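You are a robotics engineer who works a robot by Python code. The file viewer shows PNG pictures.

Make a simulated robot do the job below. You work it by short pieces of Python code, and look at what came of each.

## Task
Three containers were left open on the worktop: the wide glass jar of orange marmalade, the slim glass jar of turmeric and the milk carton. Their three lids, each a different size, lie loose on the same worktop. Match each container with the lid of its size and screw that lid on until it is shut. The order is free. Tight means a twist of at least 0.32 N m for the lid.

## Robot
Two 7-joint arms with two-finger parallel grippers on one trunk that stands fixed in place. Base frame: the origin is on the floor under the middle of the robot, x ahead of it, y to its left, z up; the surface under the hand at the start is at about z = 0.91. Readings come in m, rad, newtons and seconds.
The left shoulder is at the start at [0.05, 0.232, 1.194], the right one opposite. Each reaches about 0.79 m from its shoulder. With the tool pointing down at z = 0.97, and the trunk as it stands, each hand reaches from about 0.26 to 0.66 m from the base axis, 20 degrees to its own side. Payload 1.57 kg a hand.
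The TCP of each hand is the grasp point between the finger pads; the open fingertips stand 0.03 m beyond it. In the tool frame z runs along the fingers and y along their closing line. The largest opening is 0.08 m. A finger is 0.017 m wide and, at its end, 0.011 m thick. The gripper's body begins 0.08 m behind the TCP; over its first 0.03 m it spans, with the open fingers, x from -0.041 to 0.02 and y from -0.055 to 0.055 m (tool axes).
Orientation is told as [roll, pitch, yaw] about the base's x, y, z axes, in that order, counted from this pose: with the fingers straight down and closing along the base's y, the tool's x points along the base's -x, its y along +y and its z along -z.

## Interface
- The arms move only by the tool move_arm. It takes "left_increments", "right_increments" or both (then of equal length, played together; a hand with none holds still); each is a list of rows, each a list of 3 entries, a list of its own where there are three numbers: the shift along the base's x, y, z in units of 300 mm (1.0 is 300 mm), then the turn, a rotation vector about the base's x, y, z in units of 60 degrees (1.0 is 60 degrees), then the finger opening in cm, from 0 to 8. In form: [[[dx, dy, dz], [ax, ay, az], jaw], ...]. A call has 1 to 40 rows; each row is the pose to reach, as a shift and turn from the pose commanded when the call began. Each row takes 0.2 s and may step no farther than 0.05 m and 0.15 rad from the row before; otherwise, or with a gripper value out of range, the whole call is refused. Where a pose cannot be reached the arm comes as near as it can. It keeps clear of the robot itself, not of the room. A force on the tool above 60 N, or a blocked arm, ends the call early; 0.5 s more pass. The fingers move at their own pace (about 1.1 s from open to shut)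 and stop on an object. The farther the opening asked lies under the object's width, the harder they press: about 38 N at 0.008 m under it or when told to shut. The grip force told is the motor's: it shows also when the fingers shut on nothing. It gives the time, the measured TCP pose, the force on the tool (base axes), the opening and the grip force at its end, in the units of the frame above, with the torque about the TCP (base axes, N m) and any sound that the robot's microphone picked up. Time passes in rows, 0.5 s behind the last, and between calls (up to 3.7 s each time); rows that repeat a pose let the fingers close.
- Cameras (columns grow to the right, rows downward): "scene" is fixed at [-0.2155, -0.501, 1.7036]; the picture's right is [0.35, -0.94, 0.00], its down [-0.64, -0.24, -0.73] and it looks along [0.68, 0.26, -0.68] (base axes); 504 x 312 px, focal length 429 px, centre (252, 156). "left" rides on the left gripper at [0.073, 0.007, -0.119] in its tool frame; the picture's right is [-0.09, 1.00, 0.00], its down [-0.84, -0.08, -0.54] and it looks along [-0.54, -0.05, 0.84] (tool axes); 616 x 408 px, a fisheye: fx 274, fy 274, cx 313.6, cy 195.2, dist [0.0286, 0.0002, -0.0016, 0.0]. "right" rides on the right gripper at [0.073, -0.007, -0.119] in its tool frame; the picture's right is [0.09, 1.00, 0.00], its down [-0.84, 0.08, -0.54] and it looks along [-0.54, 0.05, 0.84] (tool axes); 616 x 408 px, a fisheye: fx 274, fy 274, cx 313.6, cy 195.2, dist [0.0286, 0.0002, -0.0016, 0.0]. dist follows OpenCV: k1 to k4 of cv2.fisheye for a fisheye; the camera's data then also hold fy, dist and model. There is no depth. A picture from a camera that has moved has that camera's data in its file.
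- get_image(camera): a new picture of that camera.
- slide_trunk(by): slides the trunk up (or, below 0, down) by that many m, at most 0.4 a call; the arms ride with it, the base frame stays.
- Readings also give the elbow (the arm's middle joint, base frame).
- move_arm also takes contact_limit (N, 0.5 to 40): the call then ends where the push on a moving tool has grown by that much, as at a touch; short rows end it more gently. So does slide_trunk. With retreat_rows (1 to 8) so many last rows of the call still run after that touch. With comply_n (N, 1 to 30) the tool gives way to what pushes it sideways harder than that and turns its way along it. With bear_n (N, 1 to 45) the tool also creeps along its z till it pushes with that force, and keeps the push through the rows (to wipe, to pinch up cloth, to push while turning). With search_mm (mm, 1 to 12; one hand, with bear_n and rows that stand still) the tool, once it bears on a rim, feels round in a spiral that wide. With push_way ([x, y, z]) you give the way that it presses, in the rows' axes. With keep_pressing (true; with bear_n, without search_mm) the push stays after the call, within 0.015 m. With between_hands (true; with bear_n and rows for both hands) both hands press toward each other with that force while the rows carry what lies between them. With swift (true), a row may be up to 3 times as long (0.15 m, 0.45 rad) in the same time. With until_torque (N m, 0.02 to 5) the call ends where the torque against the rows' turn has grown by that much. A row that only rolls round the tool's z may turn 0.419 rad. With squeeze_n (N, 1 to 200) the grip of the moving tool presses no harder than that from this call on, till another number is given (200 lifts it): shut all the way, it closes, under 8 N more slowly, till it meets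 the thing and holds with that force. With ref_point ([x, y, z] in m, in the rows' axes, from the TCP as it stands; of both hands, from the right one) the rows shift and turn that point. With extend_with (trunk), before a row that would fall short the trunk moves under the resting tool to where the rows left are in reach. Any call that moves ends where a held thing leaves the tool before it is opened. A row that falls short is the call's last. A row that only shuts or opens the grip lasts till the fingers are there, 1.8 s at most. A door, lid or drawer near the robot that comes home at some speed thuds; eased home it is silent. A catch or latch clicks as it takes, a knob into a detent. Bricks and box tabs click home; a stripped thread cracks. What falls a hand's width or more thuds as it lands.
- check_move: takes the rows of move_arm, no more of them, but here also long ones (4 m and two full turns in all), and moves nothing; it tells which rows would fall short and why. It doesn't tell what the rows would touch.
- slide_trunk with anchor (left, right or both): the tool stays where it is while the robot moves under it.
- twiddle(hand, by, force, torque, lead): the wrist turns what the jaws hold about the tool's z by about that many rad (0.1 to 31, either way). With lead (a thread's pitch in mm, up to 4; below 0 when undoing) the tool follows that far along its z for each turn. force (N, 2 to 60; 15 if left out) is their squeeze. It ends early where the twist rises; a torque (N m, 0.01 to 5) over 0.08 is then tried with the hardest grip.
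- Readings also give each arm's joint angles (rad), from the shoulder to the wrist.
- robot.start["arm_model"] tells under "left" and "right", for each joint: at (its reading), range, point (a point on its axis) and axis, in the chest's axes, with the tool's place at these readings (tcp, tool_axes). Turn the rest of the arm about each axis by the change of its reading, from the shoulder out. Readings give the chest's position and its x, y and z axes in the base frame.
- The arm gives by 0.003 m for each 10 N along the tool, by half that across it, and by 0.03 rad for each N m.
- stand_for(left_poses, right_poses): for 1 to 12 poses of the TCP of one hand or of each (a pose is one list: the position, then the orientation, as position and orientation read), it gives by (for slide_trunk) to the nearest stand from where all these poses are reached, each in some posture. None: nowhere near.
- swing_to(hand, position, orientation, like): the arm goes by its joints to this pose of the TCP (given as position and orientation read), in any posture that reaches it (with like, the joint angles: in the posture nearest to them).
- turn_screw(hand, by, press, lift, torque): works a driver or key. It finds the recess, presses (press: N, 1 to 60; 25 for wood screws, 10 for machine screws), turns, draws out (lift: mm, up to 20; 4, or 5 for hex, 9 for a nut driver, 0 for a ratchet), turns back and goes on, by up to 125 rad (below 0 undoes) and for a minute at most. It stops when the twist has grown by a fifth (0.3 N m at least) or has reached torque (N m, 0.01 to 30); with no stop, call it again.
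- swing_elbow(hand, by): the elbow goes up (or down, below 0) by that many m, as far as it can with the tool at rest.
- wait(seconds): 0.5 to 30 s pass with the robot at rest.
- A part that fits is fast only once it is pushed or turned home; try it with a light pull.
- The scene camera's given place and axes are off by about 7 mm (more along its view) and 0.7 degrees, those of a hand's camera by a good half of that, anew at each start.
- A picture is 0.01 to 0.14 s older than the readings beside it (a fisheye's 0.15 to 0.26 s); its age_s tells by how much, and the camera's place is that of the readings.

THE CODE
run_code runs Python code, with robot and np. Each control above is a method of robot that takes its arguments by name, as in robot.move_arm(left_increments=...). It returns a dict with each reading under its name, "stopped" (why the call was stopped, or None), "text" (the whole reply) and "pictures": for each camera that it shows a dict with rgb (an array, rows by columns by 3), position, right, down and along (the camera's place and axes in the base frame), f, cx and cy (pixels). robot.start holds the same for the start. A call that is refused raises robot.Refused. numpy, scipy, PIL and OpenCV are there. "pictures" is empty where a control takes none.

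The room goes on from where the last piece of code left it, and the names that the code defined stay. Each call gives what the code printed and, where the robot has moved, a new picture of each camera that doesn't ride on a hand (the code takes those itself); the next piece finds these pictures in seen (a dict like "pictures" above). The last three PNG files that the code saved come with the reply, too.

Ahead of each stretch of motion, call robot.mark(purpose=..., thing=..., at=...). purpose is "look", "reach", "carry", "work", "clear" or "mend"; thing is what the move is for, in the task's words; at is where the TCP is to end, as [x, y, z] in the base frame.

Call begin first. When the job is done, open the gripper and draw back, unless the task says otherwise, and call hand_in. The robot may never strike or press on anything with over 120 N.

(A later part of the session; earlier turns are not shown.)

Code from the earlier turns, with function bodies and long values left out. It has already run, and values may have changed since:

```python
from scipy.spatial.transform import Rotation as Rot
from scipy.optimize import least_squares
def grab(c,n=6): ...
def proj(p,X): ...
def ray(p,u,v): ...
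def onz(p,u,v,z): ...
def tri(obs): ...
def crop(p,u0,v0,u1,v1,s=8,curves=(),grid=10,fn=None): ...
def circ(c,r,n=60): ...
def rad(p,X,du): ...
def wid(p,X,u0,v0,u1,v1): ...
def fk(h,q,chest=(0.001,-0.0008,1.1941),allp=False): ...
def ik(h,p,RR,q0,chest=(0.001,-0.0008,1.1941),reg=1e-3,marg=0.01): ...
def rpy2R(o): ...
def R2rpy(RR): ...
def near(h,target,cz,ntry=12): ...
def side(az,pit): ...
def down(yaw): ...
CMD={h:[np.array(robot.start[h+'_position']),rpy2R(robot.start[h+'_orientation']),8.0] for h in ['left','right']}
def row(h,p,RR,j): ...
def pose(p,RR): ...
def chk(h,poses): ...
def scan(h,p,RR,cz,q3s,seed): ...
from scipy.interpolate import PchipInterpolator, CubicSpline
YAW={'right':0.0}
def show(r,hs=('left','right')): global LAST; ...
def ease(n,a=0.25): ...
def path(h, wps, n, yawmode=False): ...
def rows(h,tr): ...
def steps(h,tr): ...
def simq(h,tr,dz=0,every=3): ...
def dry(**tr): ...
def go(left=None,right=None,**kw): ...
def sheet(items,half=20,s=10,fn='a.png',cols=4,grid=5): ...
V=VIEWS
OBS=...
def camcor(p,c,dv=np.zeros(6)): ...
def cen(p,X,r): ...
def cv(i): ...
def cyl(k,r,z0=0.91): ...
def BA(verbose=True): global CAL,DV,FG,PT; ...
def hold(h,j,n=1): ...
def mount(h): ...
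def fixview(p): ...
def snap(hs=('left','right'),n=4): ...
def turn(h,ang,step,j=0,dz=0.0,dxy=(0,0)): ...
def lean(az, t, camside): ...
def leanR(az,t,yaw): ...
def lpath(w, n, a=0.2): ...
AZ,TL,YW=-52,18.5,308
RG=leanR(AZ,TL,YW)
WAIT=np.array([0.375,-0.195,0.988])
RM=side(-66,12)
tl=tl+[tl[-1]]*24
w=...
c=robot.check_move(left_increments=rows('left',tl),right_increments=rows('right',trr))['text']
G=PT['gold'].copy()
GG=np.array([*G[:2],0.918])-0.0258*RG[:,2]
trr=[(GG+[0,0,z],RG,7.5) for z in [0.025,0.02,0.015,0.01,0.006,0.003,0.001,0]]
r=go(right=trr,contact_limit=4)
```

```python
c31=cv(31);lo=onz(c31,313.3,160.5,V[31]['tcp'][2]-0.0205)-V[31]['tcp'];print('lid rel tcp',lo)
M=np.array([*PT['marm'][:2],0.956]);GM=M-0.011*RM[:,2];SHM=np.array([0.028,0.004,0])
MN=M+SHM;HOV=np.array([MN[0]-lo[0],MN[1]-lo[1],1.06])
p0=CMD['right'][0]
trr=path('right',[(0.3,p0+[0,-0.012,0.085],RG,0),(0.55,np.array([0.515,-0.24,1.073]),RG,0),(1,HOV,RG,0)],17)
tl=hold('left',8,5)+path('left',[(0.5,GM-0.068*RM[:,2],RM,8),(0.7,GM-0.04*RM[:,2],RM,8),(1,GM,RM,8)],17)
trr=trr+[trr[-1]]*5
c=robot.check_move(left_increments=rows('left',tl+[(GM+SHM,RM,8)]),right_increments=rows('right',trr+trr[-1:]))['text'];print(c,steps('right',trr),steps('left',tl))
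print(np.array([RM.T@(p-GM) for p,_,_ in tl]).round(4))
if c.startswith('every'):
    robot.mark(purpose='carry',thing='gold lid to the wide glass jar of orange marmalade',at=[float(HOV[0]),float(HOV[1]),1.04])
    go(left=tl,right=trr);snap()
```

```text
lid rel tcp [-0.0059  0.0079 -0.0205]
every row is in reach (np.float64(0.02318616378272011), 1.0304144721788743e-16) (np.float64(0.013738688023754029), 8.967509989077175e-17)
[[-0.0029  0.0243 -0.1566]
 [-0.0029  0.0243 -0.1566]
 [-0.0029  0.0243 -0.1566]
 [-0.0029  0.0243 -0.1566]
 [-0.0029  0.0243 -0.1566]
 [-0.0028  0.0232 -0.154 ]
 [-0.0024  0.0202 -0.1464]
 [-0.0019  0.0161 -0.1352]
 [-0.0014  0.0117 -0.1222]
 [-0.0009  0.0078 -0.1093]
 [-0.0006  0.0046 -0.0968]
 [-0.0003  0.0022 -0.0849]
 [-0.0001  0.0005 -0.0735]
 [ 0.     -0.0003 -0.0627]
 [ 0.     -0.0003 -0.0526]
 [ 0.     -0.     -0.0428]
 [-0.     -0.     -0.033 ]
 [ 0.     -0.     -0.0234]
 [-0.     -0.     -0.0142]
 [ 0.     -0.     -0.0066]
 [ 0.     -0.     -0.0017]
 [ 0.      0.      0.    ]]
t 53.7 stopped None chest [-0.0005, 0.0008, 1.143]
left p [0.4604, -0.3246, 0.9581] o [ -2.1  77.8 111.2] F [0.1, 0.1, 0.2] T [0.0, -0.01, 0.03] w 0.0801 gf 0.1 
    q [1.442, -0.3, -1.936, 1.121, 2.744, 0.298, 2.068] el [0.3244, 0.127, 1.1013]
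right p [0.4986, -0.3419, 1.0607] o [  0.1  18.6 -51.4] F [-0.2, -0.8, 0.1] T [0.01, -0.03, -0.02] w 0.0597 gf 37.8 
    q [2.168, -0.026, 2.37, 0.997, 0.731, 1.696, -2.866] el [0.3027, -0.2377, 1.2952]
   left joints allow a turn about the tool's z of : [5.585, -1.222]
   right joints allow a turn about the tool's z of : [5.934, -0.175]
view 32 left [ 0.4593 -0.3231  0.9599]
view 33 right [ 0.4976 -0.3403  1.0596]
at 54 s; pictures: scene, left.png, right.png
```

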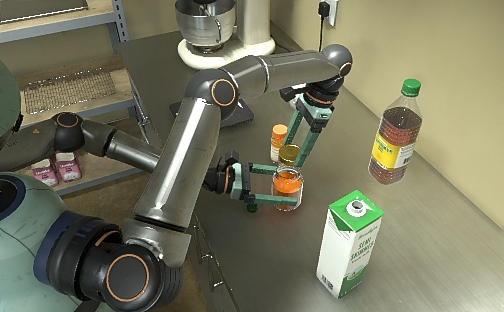

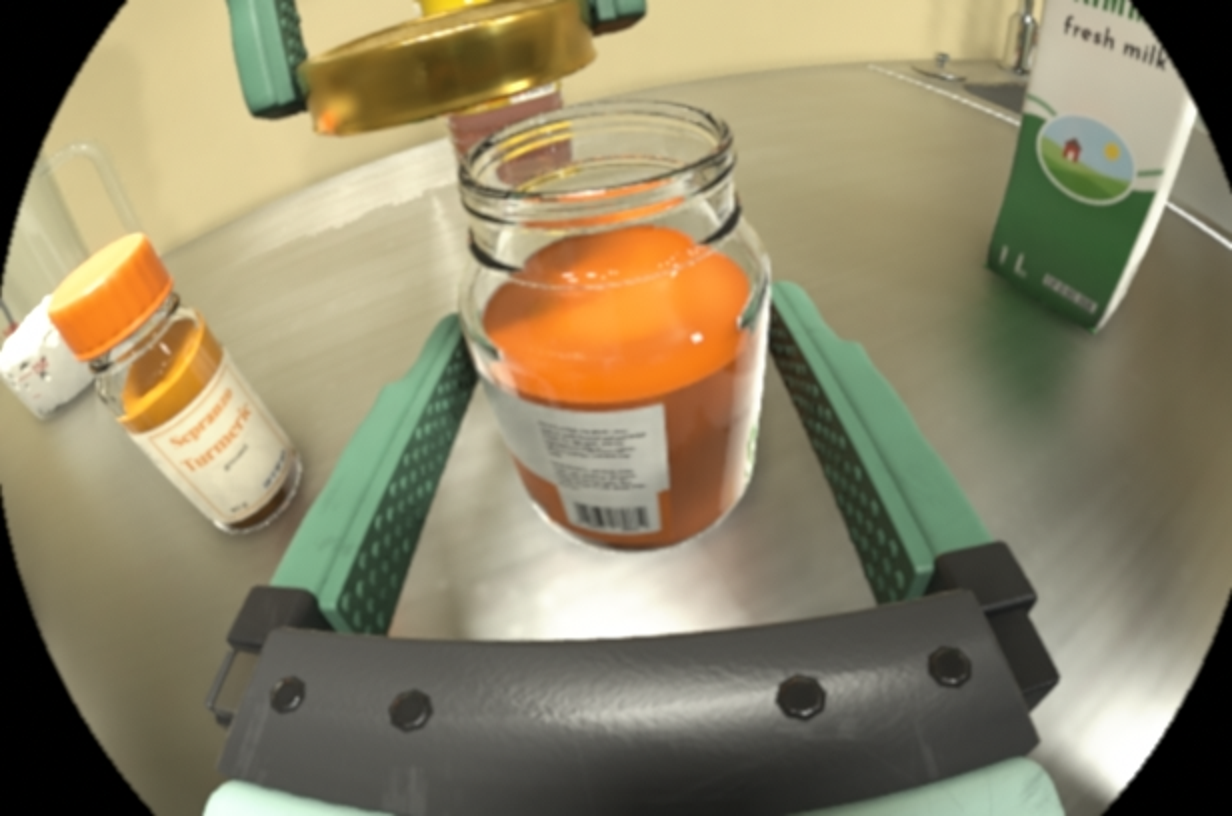

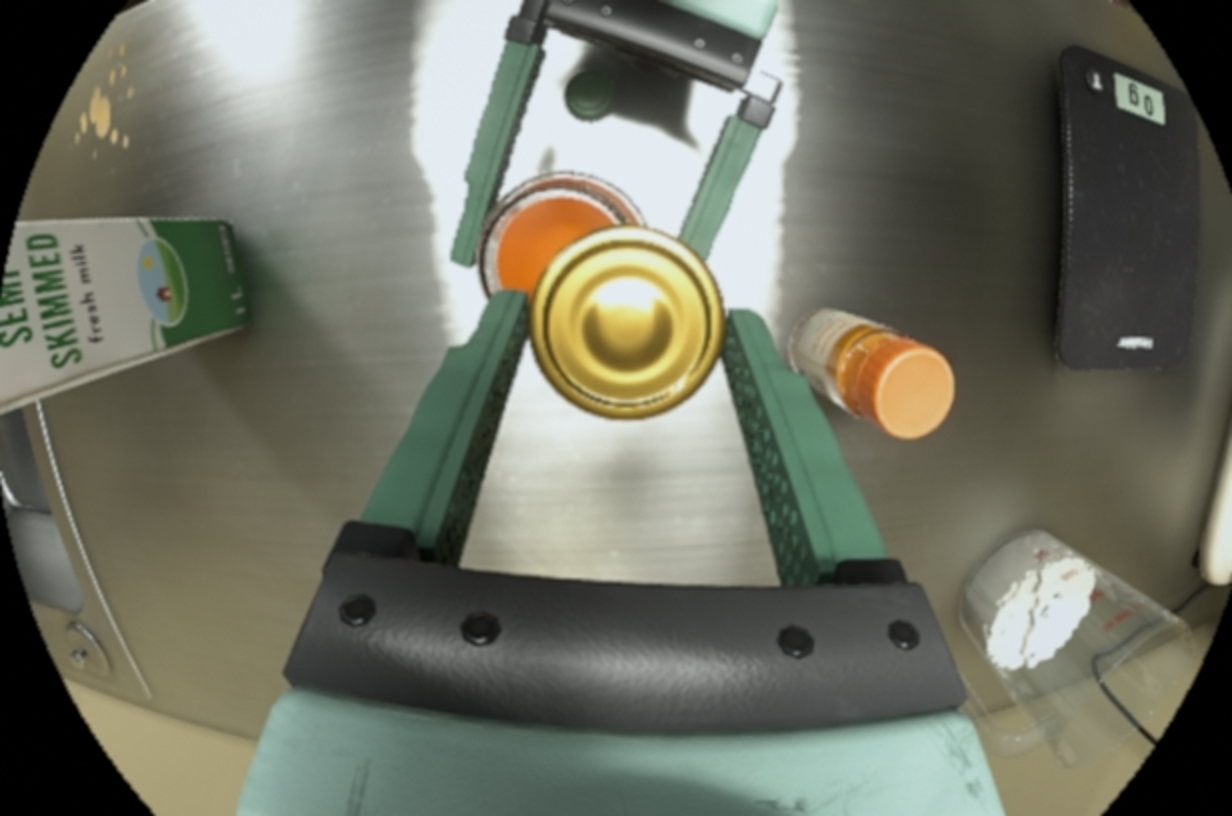

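```python
robot.mark(purpose='carry',thing='wide glass jar of orange marmalade under its lid',at=[float(v) for v in GM+SHM])
p0=CMD['left'][0].copy();CMD['left'][2]=0
tl=hold('left',0)+path('left',[(0.3,p0+0.2*SHM+[0,0,0.004],RM,0),(0.7,p0+0.9*SHM+[0,0,0.004],RM,0),(1,p0+SHM+[0,0,-0.0007],RM,0)],8)
go(left=tl);snap()
Jm=PT['marm']+SHM;Ld=V[-1]['tcp']+lo
crop(cv(-2),190,0,410,170,7,[circ(Jm,0.0265),circ(Ld,0.0285),circ(Ld-[0,0,0.0125],0.0298)],fn='left.png')
crop(cv(-1),230,80,400,230,7,[circ(Jm,0.0265),circ(Ld,0.0285),circ([*Jm[:2],0.98],0.036)],fn='right.png')
```

```text
t 56.1 stopped None chest [-0.0002, 0.0007, 1.143]
left p [0.4897, -0.3201, 0.9584] o [ -2.1  77.8 111.3] F [1.4, 0.2, -3.2] T [0.02, -0.04, 0.01] w 0.0714 gf 38.0 
    q [1.388, -0.295, -1.862, 0.998, 2.663, 0.175, 2.059] el [0.3229, 0.1274, 1.0868]
right p [0.4989, -0.342, 1.0606] o [  0.2  18.7 -51.5] F [-0.6, -0.9, -0.2] T [0.0, -0.01, -0.01] w 0.0597 gf 38.0 
    q [2.168, -0.026, 2.37, 0.997, 0.731, 1.696, -2.866] el [0.3018, -0.2398, 1.297]
   left joints allow a turn about the tool's z of : [5.76, -1.222]
view 34 left [ 0.4885 -0.3202  0.9595]
view 35 right [ 0.4978 -0.3405  1.0595]
at 56 s; pictures: scene, left.png, right.png
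```

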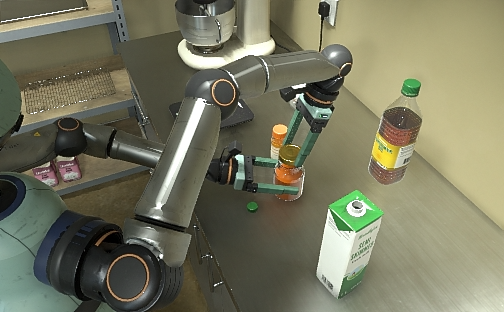

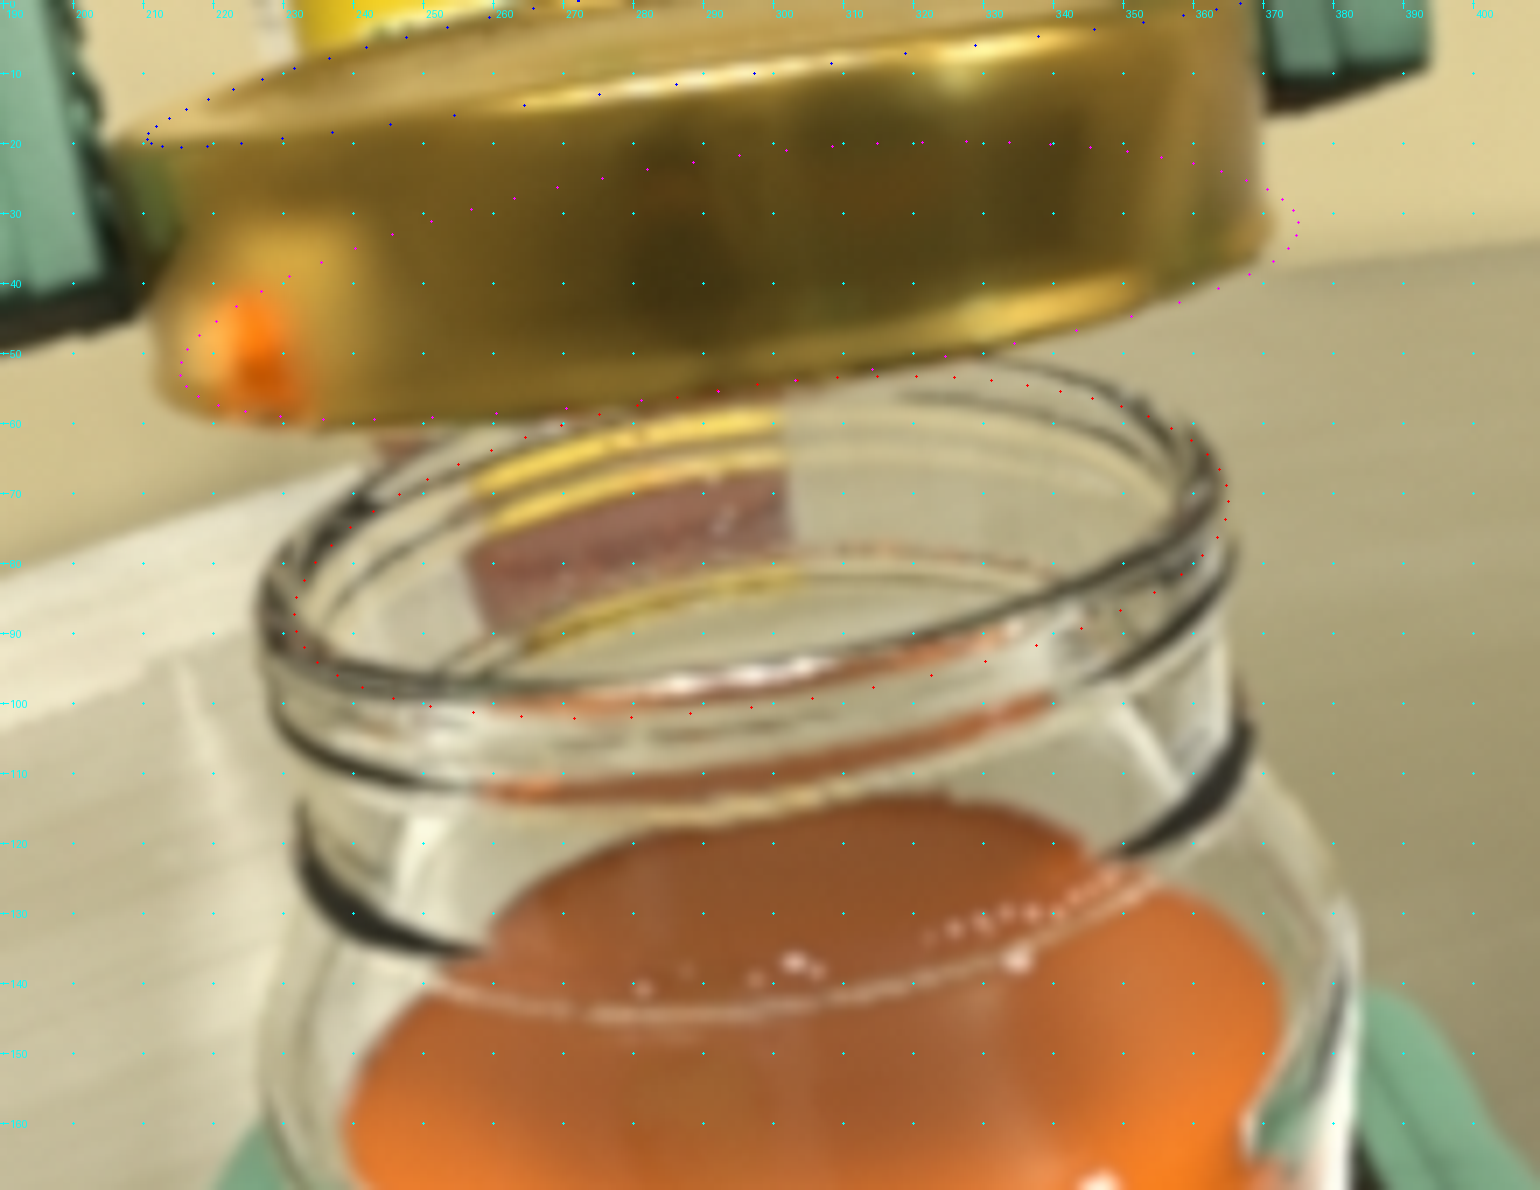

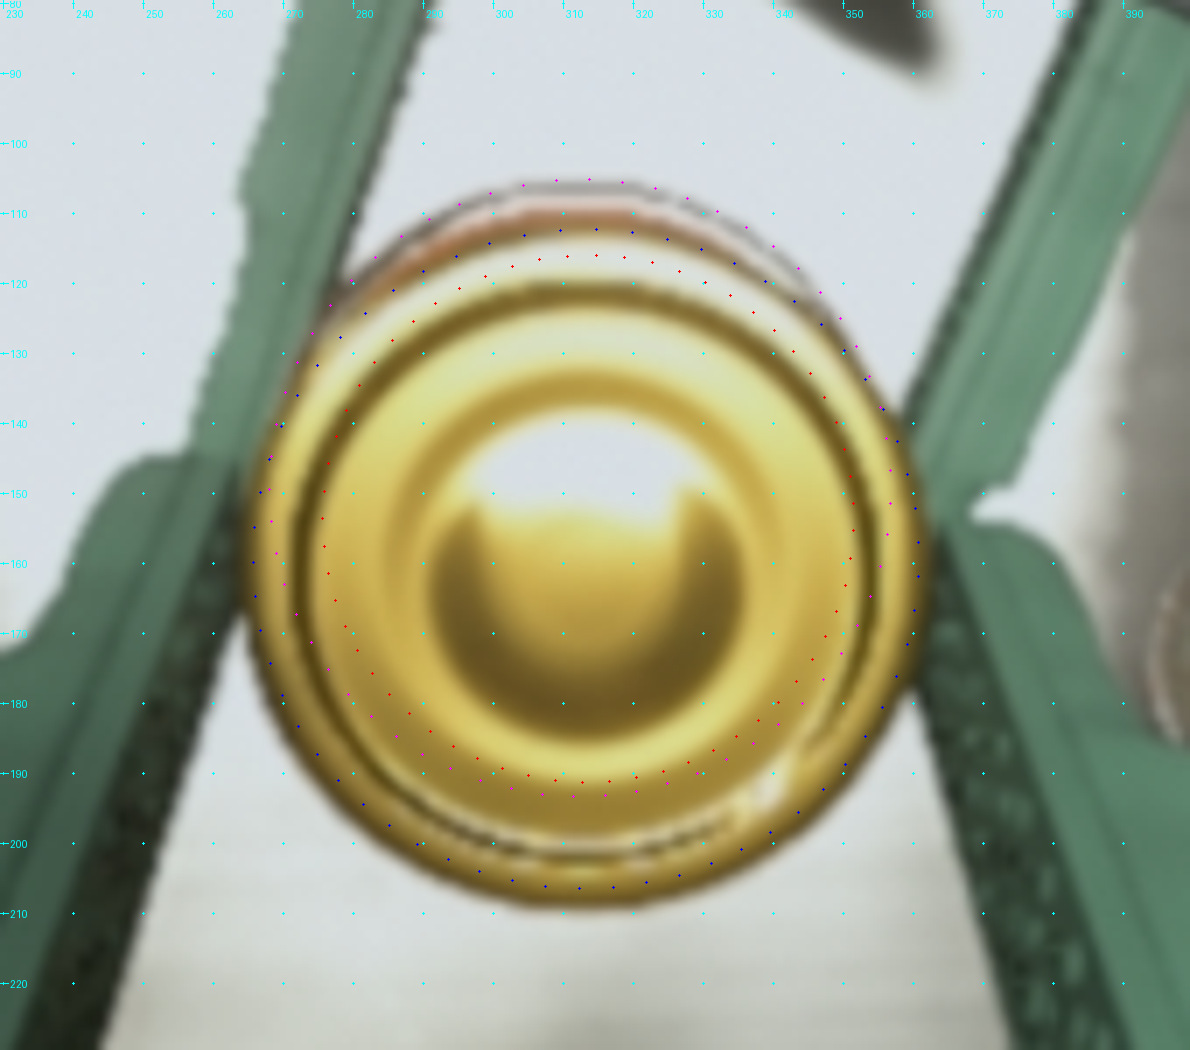

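```python
robot.mark(purpose='carry',thing='gold lid onto the wide glass jar of orange marmalade',at=[0.498,-0.338,1.037])
p0=CMD['right'][0];xy=p0[:2]+[-0.0003,0.0015]
zs=[1.056,1.052,1.049,1.0475,1.046,1.0445,1.043,1.0415,1.04,1.0385,1.037,1.0355,1.034,1.0325]
trr=[(np.r_[xy,z],RG,0) for z in zs]
tl=[(CMD['left'][0]-[0,0,0.0013],RM,0)]*2
go(left=tl,right=trr[:2]);snap()
Ld=V[-1]['tcp']+lo;print(Ld,Jm)
crop(cv(-2),190,0,410,170,7,[circ(Jm,0.0275),circ(Ld-[0,0,0.0125],0.0298),circ([*Jm[:2],Ld[2]-0.0125],0.0298)],fn='left.png')
crop(cv(-1),230,80,400,230,7,[circ(Ld,0.029),circ([*Jm[:2],0.98],0.036)],fn='right.png')
```

```text
t 56.9 stopped None chest [-0.0007, 0.0008, 1.143]
left p [0.4897, -0.3202, 0.9583] o [ -2.1  77.8 111.2] F [0.4, -0.8, 2.7] T [0.02, 0.0, 0.02] w 0.0714 gf 37.7 
    q [1.384, -0.297, -1.859, 0.993, 2.66, 0.171, 2.058] el [0.3192, 0.1286, 1.0872]
right p [0.4974, -0.3385, 1.0511] o [  0.2  18.7 -51.5] F [0.6, 0.8, -0.1] T [-0.01, -0.02, 0.02] w 0.0597 gf 38.3 
    q [2.161, -0.035, 2.375, 1.023, 0.737, 1.672, -2.875] el [0.3016, -0.2361, 1.2954]
   left joints allow a turn about the tool's z of : [5.76, -1.222]
   right joints allow a turn about the tool's z of : [5.934, -0.175]
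view 36 left [ 0.4884 -0.3203  0.9594]
view 37 right [ 0.4971 -0.3366  1.0501]
[ 0.4911 -0.3288  1.0296] [ 0.4922 -0.3315  1.0109]
at 57 s; pictures: scene, left.png, right.png
```

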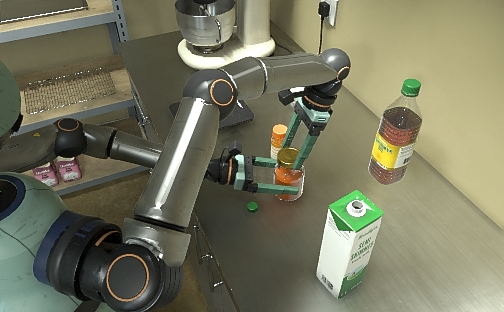

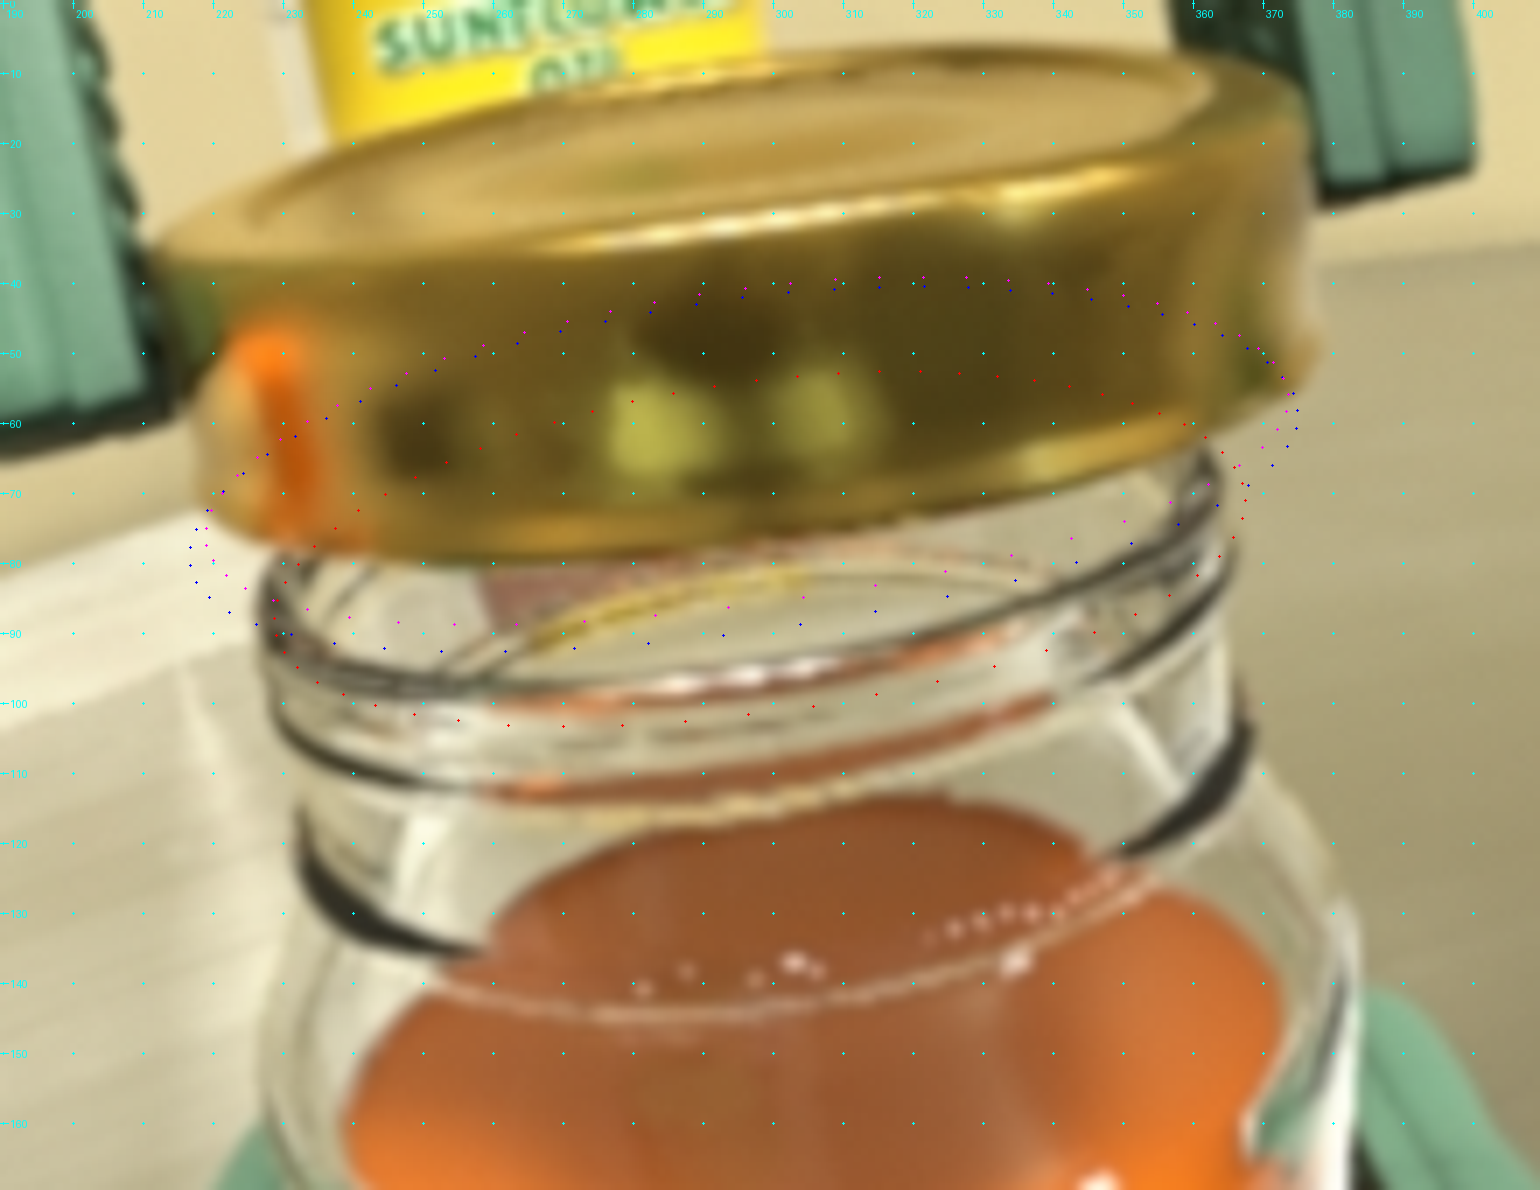

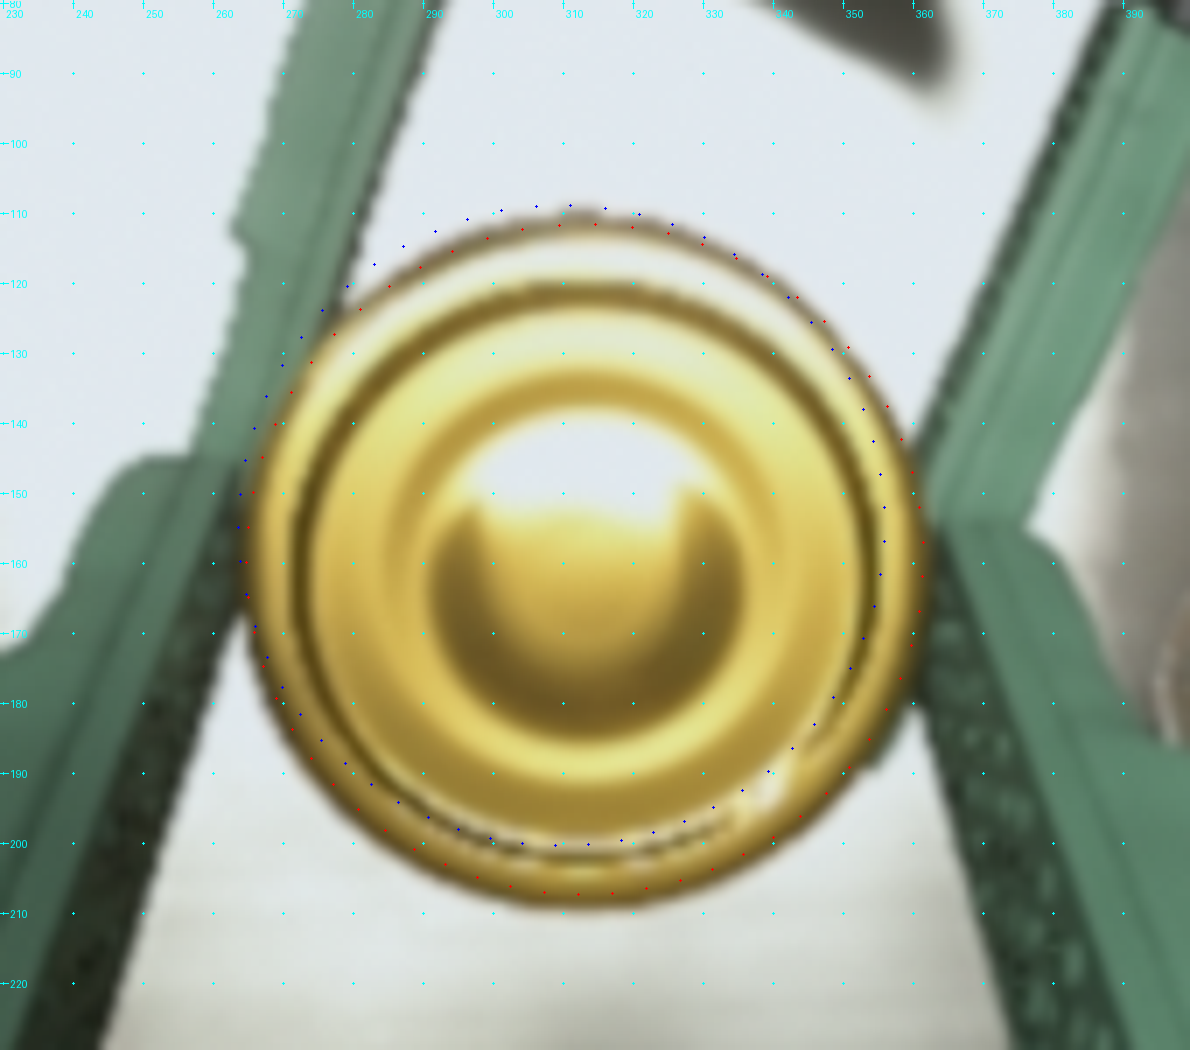

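```python
def fitc(p,pts2,r,X0,free_r=False,fix=None):
    pts2=np.array(pts2,float)
    def f(x):
        q=proj(p,circ(x[:3],x[3],720));d=np.linalg.norm(pts2[:,None]-q[None],axis=2);i=d.argmin(1)
        t=q[(i+1)%720]-q[i-1];t/=np.linalg.norm(t,axis=1)[:,None];e=(pts2-q[i]);e=e[:,0]*t[:,1]-e[:,1]*t[:,0]
        return np.r_[e,(x[3]-r)*(10 if free_r else 1e5),(x[:2]-X0[:2])*(1e4 if free_r else 10)]
    s=least_squares(f,np.r_[X0,r],x_scale=1e-3);return s.x,s.fun.round(1)
c=cv(36)
print('rim',fitc(c,[(226.3,87),(364.7,67),(330,50.3),(240,69.5),(350,54.5),(270,100.5),(330,90.5)],0.0276,Jm))
print('lid now',fitc(c,[(217.5,68),(378,48),(250,80.3),(290,77),(330,69.7),(360,61),(230,78)],0.030,Ld-[0,0,0.01]))
print('lid before',fitc(c,[(211.5,52),(371.3,31),(240,61),(290,56.7),(330,49),(360,40.3)],0.030,Ld))
print('orange on axis',fitc(cv(17),[(258,108),(343,96.5),(285,117.7),(320,112.3),(340,102.5)],0.019,np.array([0.5958,-0.2768,0.998])))
print('turm rim',fitc(cv(11),[(259,83),(335.5,72),(310,62.7),(270,71.5),(285,89.7),(320,84)],0.0168,np.array([0.5958,-0.2768,1.008])))
```

```text
rim (array([ 0.4933, -0.3318,  1.012 ,  0.0276]), array([ 0.1,  0.2, -0.6,  0.3, -0.3, -0.6,  0.3, -0. ,  0. , -0. ]))
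lid now (array([ 0.4907, -0.3304,  1.0209,  0.03  ]), array([ 0.5, -0.5, -1.1, -0.1,  0.8,  1. , -0.6, -0. , -0. , -0. ]))
lid before (array([ 0.4933, -0.3321,  1.0263,  0.03  ]), array([ 0.1, -0.2, -0.2, -0.6,  0.3,  0.6, -0. ,  0. , -0. ]))
orange on axis (array([ 0.5929, -0.2738,  1.    ,  0.019 ]), array([ 0. ,  0.1, -0.2,  0.4, -0.3,  0. , -0. ,  0. ]))
turm rim (array([ 0.5955, -0.2771,  1.0091,  0.0168]), array([-0.1,  0.1, -0.4,  0.3,  0.1, -0.1,  0. , -0. , -0. ]))
at 57 s; pictures: none, as the robot has not moved
```

```python
p0=CMD['right'][0];xy=p0[:2]+[0.002,-0.0007]
zs=[1.0505,1.049,1.0475,1.046,1.0445,1.043,1.0415,1.04,1.0385,1.037,1.0355,1.034,1.0325,1.031,1.0295]
r=go(right=[(np.r_[xy,z],RG,0) for z in zs],contact_limit=2.5);snap()
crop(cv(-2),190,0,410,170,7,[],fn='left.png')
crop(cv(-1),230,80,400,230,5,[],fn='right.png')
```

```text
t 58.7 stopped stopped in row 6 (right hand): the force on the tool changed by as much as was asked; the commanded pose now lies on the row's line, as far along as the tool got chest [-0.0004, 0.0007, 1.1429]
left p [0.4897, -0.3202, 0.9583] o [ -2.1  77.8 111.2] F [-0.1, 0.2, -3.3] T [-0.02, 0.03, 0.0] w 0.0714 gf 38.0 
    q [1.386, -0.295, -1.861, 0.997, 2.662, 0.173, 2.058] el [0.3192, 0.1286, 1.0872]
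right p [0.5001, -0.3385, 1.046] o [  0.2  18.5 -51.5] F [0.7, 0.2, 0.9] T [0.02, 0.02, 0.05] w 0.0597 gf 38.1 
    q [2.145, -0.03, 2.379, 1.005, 0.742, 1.667, -2.868] el [0.3053, -0.2346, 1.2883]
   right joints allow a turn about the tool's z of : [5.934, -0.175]
   stopped in row 6 (right hand) : the force on the tool changed by as much as was asked; the commanded pose now lies on the row's line, as far along as the tool got
view 38 left [ 0.4884 -0.3203  0.9595]
view 39 right [ 0.5019 -0.3379  1.044 ]
at 59 s; pictures: scene, left.png, right.png
```

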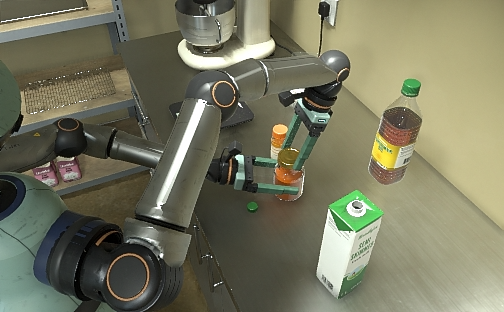

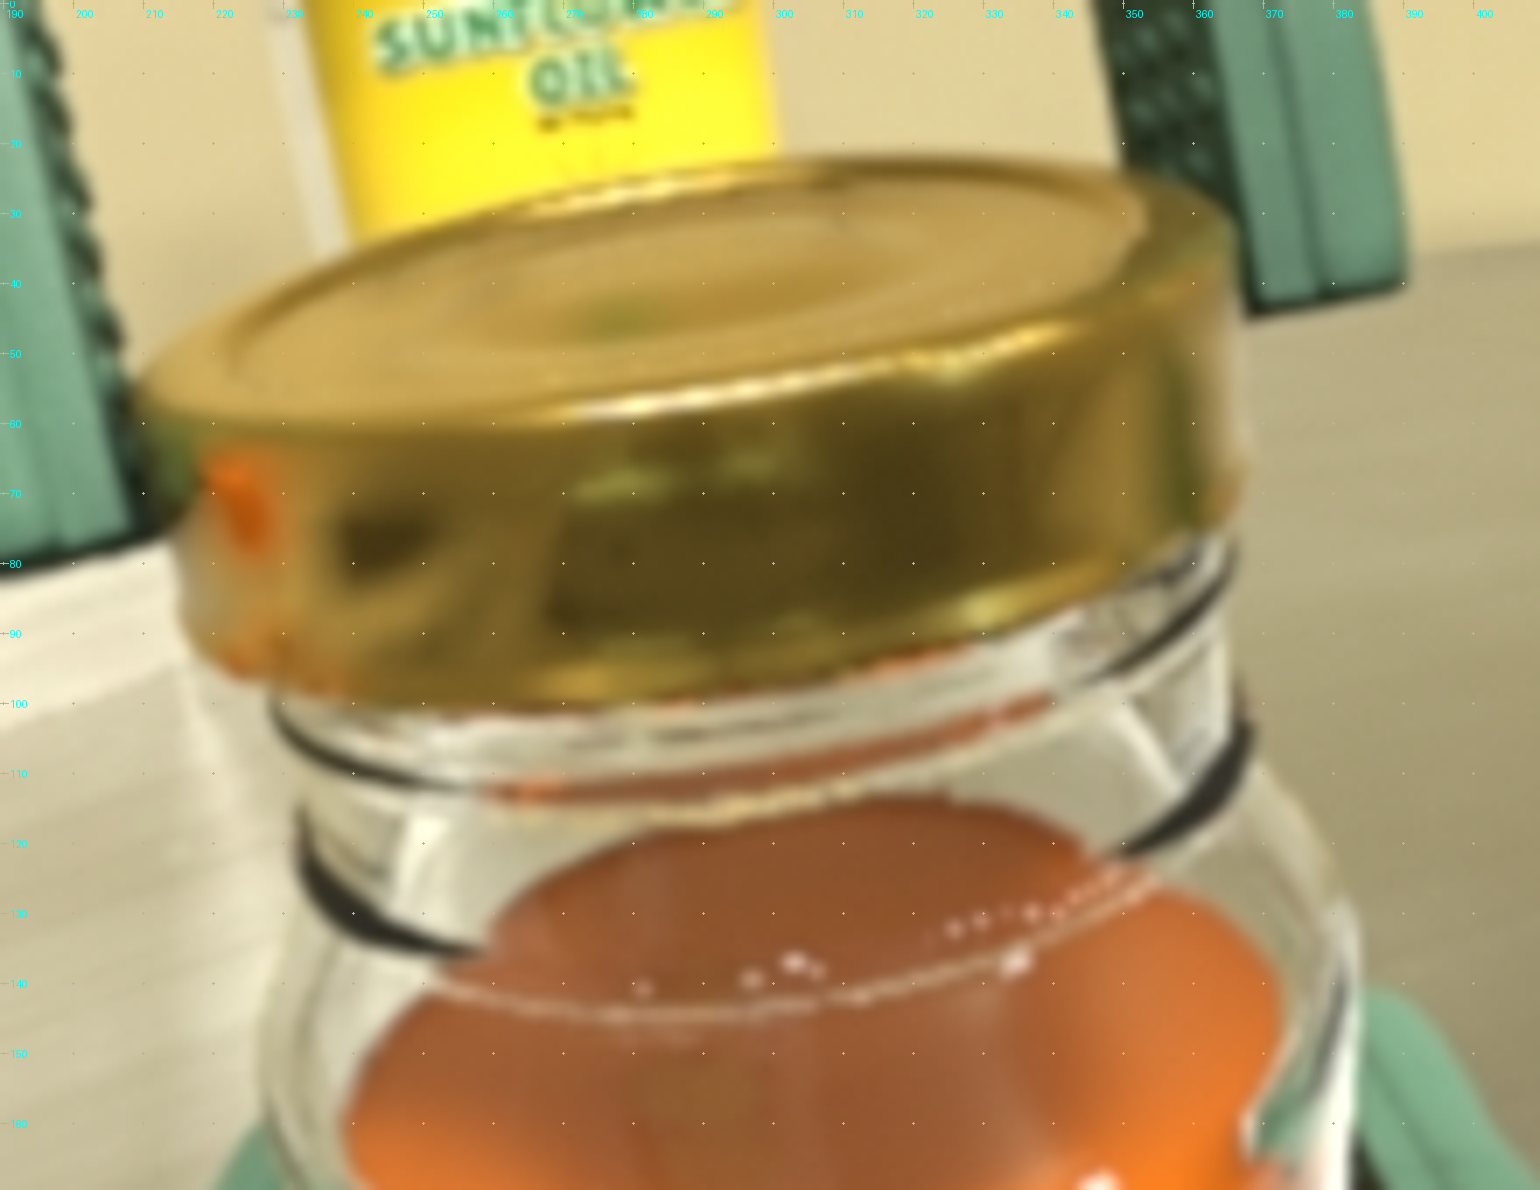

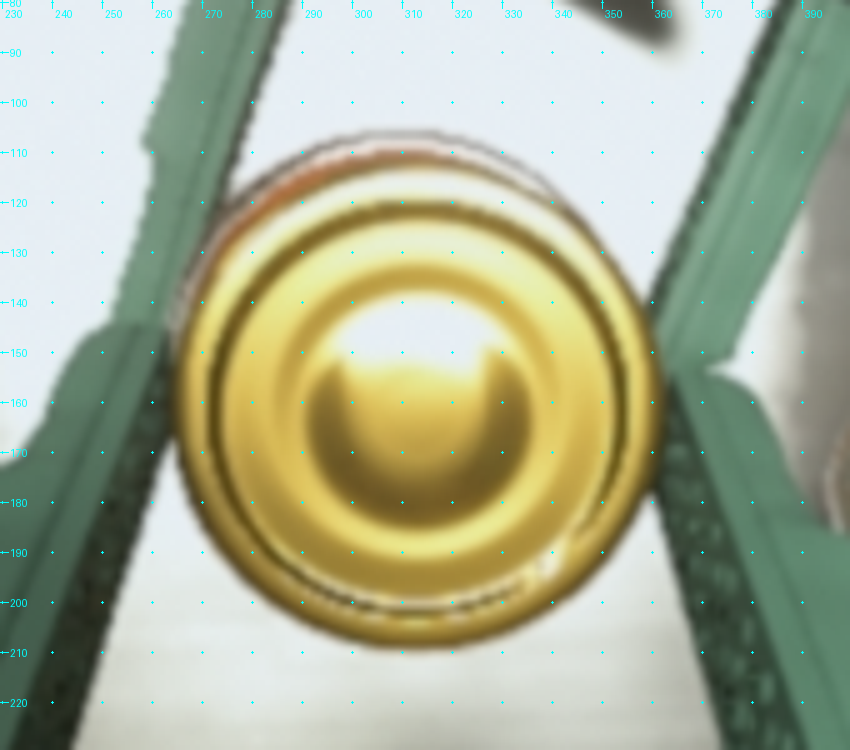

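```python
c=cv(38)
x,e=fitc(c,[(214.5,87),(367.3,66),(260,102),(300,97.3),(330,90.5),(350,82),(225,97)],0.0303,np.array([0.494,-0.331,1.013]));print(x,e)
d=np.array([0.4933,-0.3318])-x[:2];print(d)
p0=CMD['right'][0]
trr=[(p0+np.r_[d*f,0],RG,0) for f in [0.25,0.5,0.75,1,1,1,1,1,1,1,1,1]]
trr=[(p,CMD['right'][1],0) for p,_,_ in trr]
r=go(right=trr,bear_n=2.5,push_way=[0,0,-1]);snap()
crop(cv(-2),190,0,410,170,7,[],fn='left.png')
crop(cv(-1),230,80,400,230,5,[],fn='right.png')
```

```text
[ 0.495  -0.3313  1.013   0.0303] [-0.1 -0.1 -0.6 -0.1 -0.2  0.6  0.5 -0.   0.  -0. ]
[-0.0017 -0.0005]
t 61.3 stopped None chest [-0.0004, 0.0007, 1.143]
left p [0.4884, -0.3198, 0.9592] o [ -2.1  77.8 111.3] F [-1.3, -1.9, -4.6] T [0.03, 0.05, -0.02] w 0.0714 gf 38.3 
    q [1.388, -0.297, -1.861, 0.995, 2.663, 0.171, 2.059] el [0.3219, 0.1276, 1.0853]
right p [0.4988, -0.34, 1.0388] o [  0.2  18.6 -51.5] F [0.2, 0.5, 2.7] T [0.03, 0.02, -0.02] w 0.0597 gf 38.1 
    q [2.138, -0.033, 2.381, 1.026, 0.745, 1.648, -2.88] el [0.3056, -0.2389, 1.2909]
   left_mean force : [-0.42, -0.35, -4.02]
   right_mean force : [0.22, -0.01, 1.29]
   right joints allow a turn about the tool's z of : [5.934, -0.175]
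view 40 left [ 0.4881 -0.3208  0.9595]
view 41 right [ 0.4999 -0.3381  1.0372]
at 61 s; pictures: scene, left.png, right.png
```

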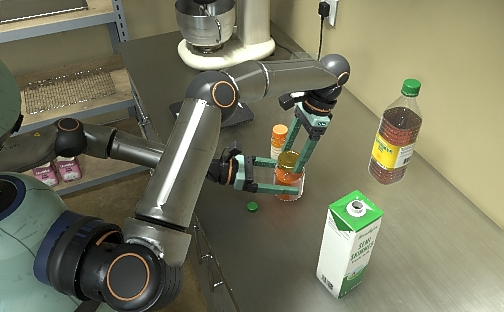

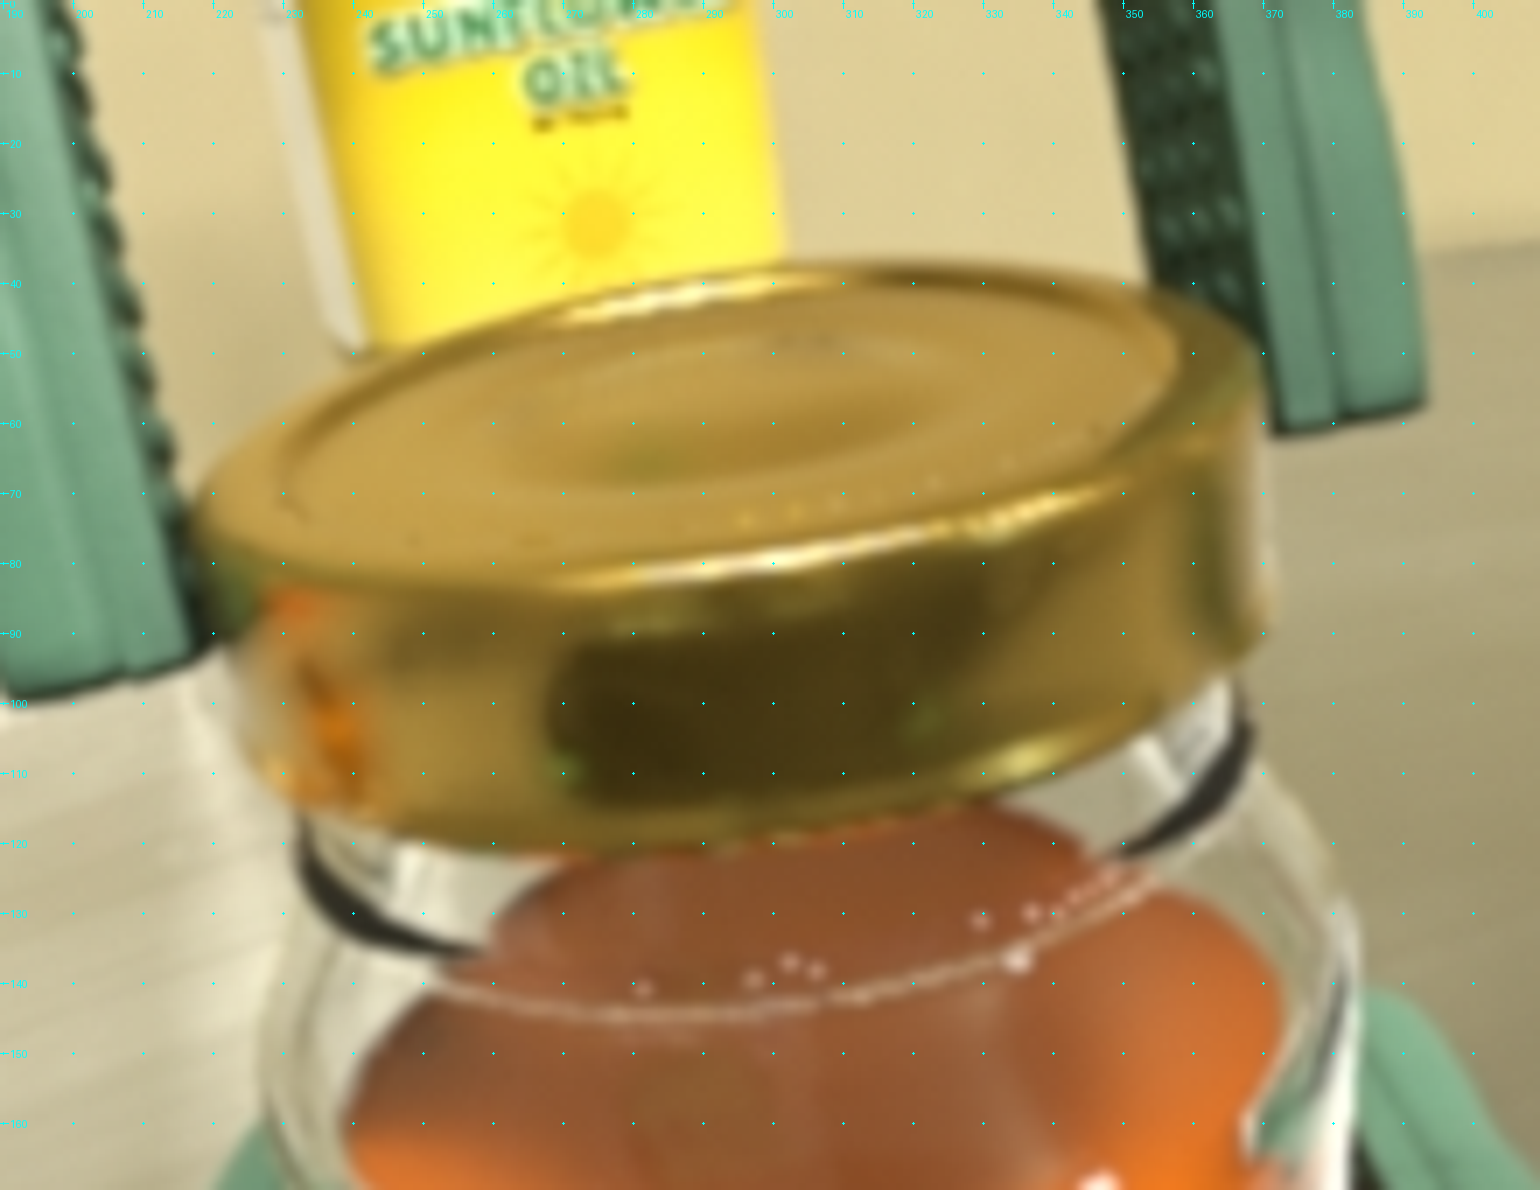

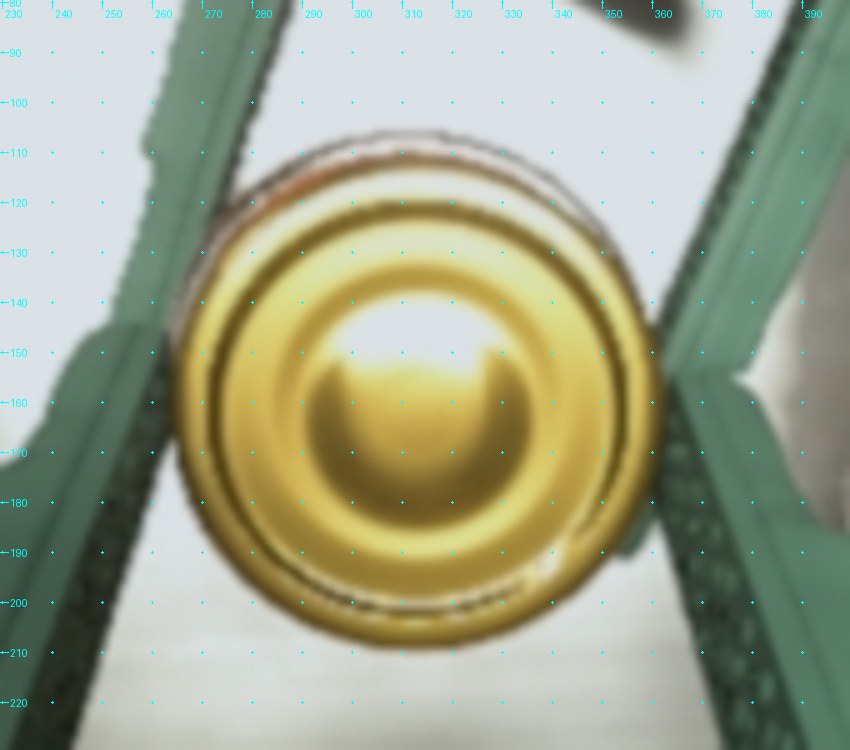

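```python
UP=np.array([0.4931,-0.332,1.0365]);RU=down(300)
robot.mark(purpose='reach',thing='gold lid on the marmalade jar',at=[float(v) for v in UP])
CMD['right'][2]=7.4
trr=hold('right',7.4)+path('right',[(1,UP,RU,7.4)],6)
c=robot.check_move(right_increments=rows('right',trr))['text'];print(c,steps('right',trr))
if c.startswith('every'):
    go(right=trr);snap()
    crop(cv(-2),190,0,410,170,7,[],fn='left.png')
    crop(cv(-1),230,90,400,240,7,[circ(V[-1]['tcp']-[0,0,0.0185],0.029),circ(V[-1]['tcp']-[0,0,0.031],0.0303)],fn='right.png')
```

```text
every row is in reach (np.float64(0.002017721487222661), 0.07141720582012212)
t 63.3 stopped None chest [-0.0003, 0.0005, 1.143]
left p [0.4888, -0.3196, 0.9592] o [ -2.   77.6 111.3] F [-0.1, 0.4, -4.2] T [0.03, 0.04, -0.02] w 0.0714 gf 37.8 
    q [1.389, -0.297, -1.862, 0.995, 2.665, 0.173, 2.059] el [0.3196, 0.1285, 1.0879]
right p [0.4921, -0.3314, 1.0341] o [  0.2   0.  -60. ] F [0.2, 0.7, -0.4] T [-0.02, 0.02, -0.02] w 0.0738 gf 0.0 
    q [2.264, -0.311, 2.321, 1.424, 0.817, 1.278, -2.834] el [0.2769, -0.158, 1.3132]
   right joints allow a turn about the tool's z of : [0.524, -0.175]
view 42 left [ 0.4885 -0.3207  0.9595]
view 43 right [ 0.4935 -0.331   1.0336]
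at 63 s; pictures: scene, left.png, right.png
```

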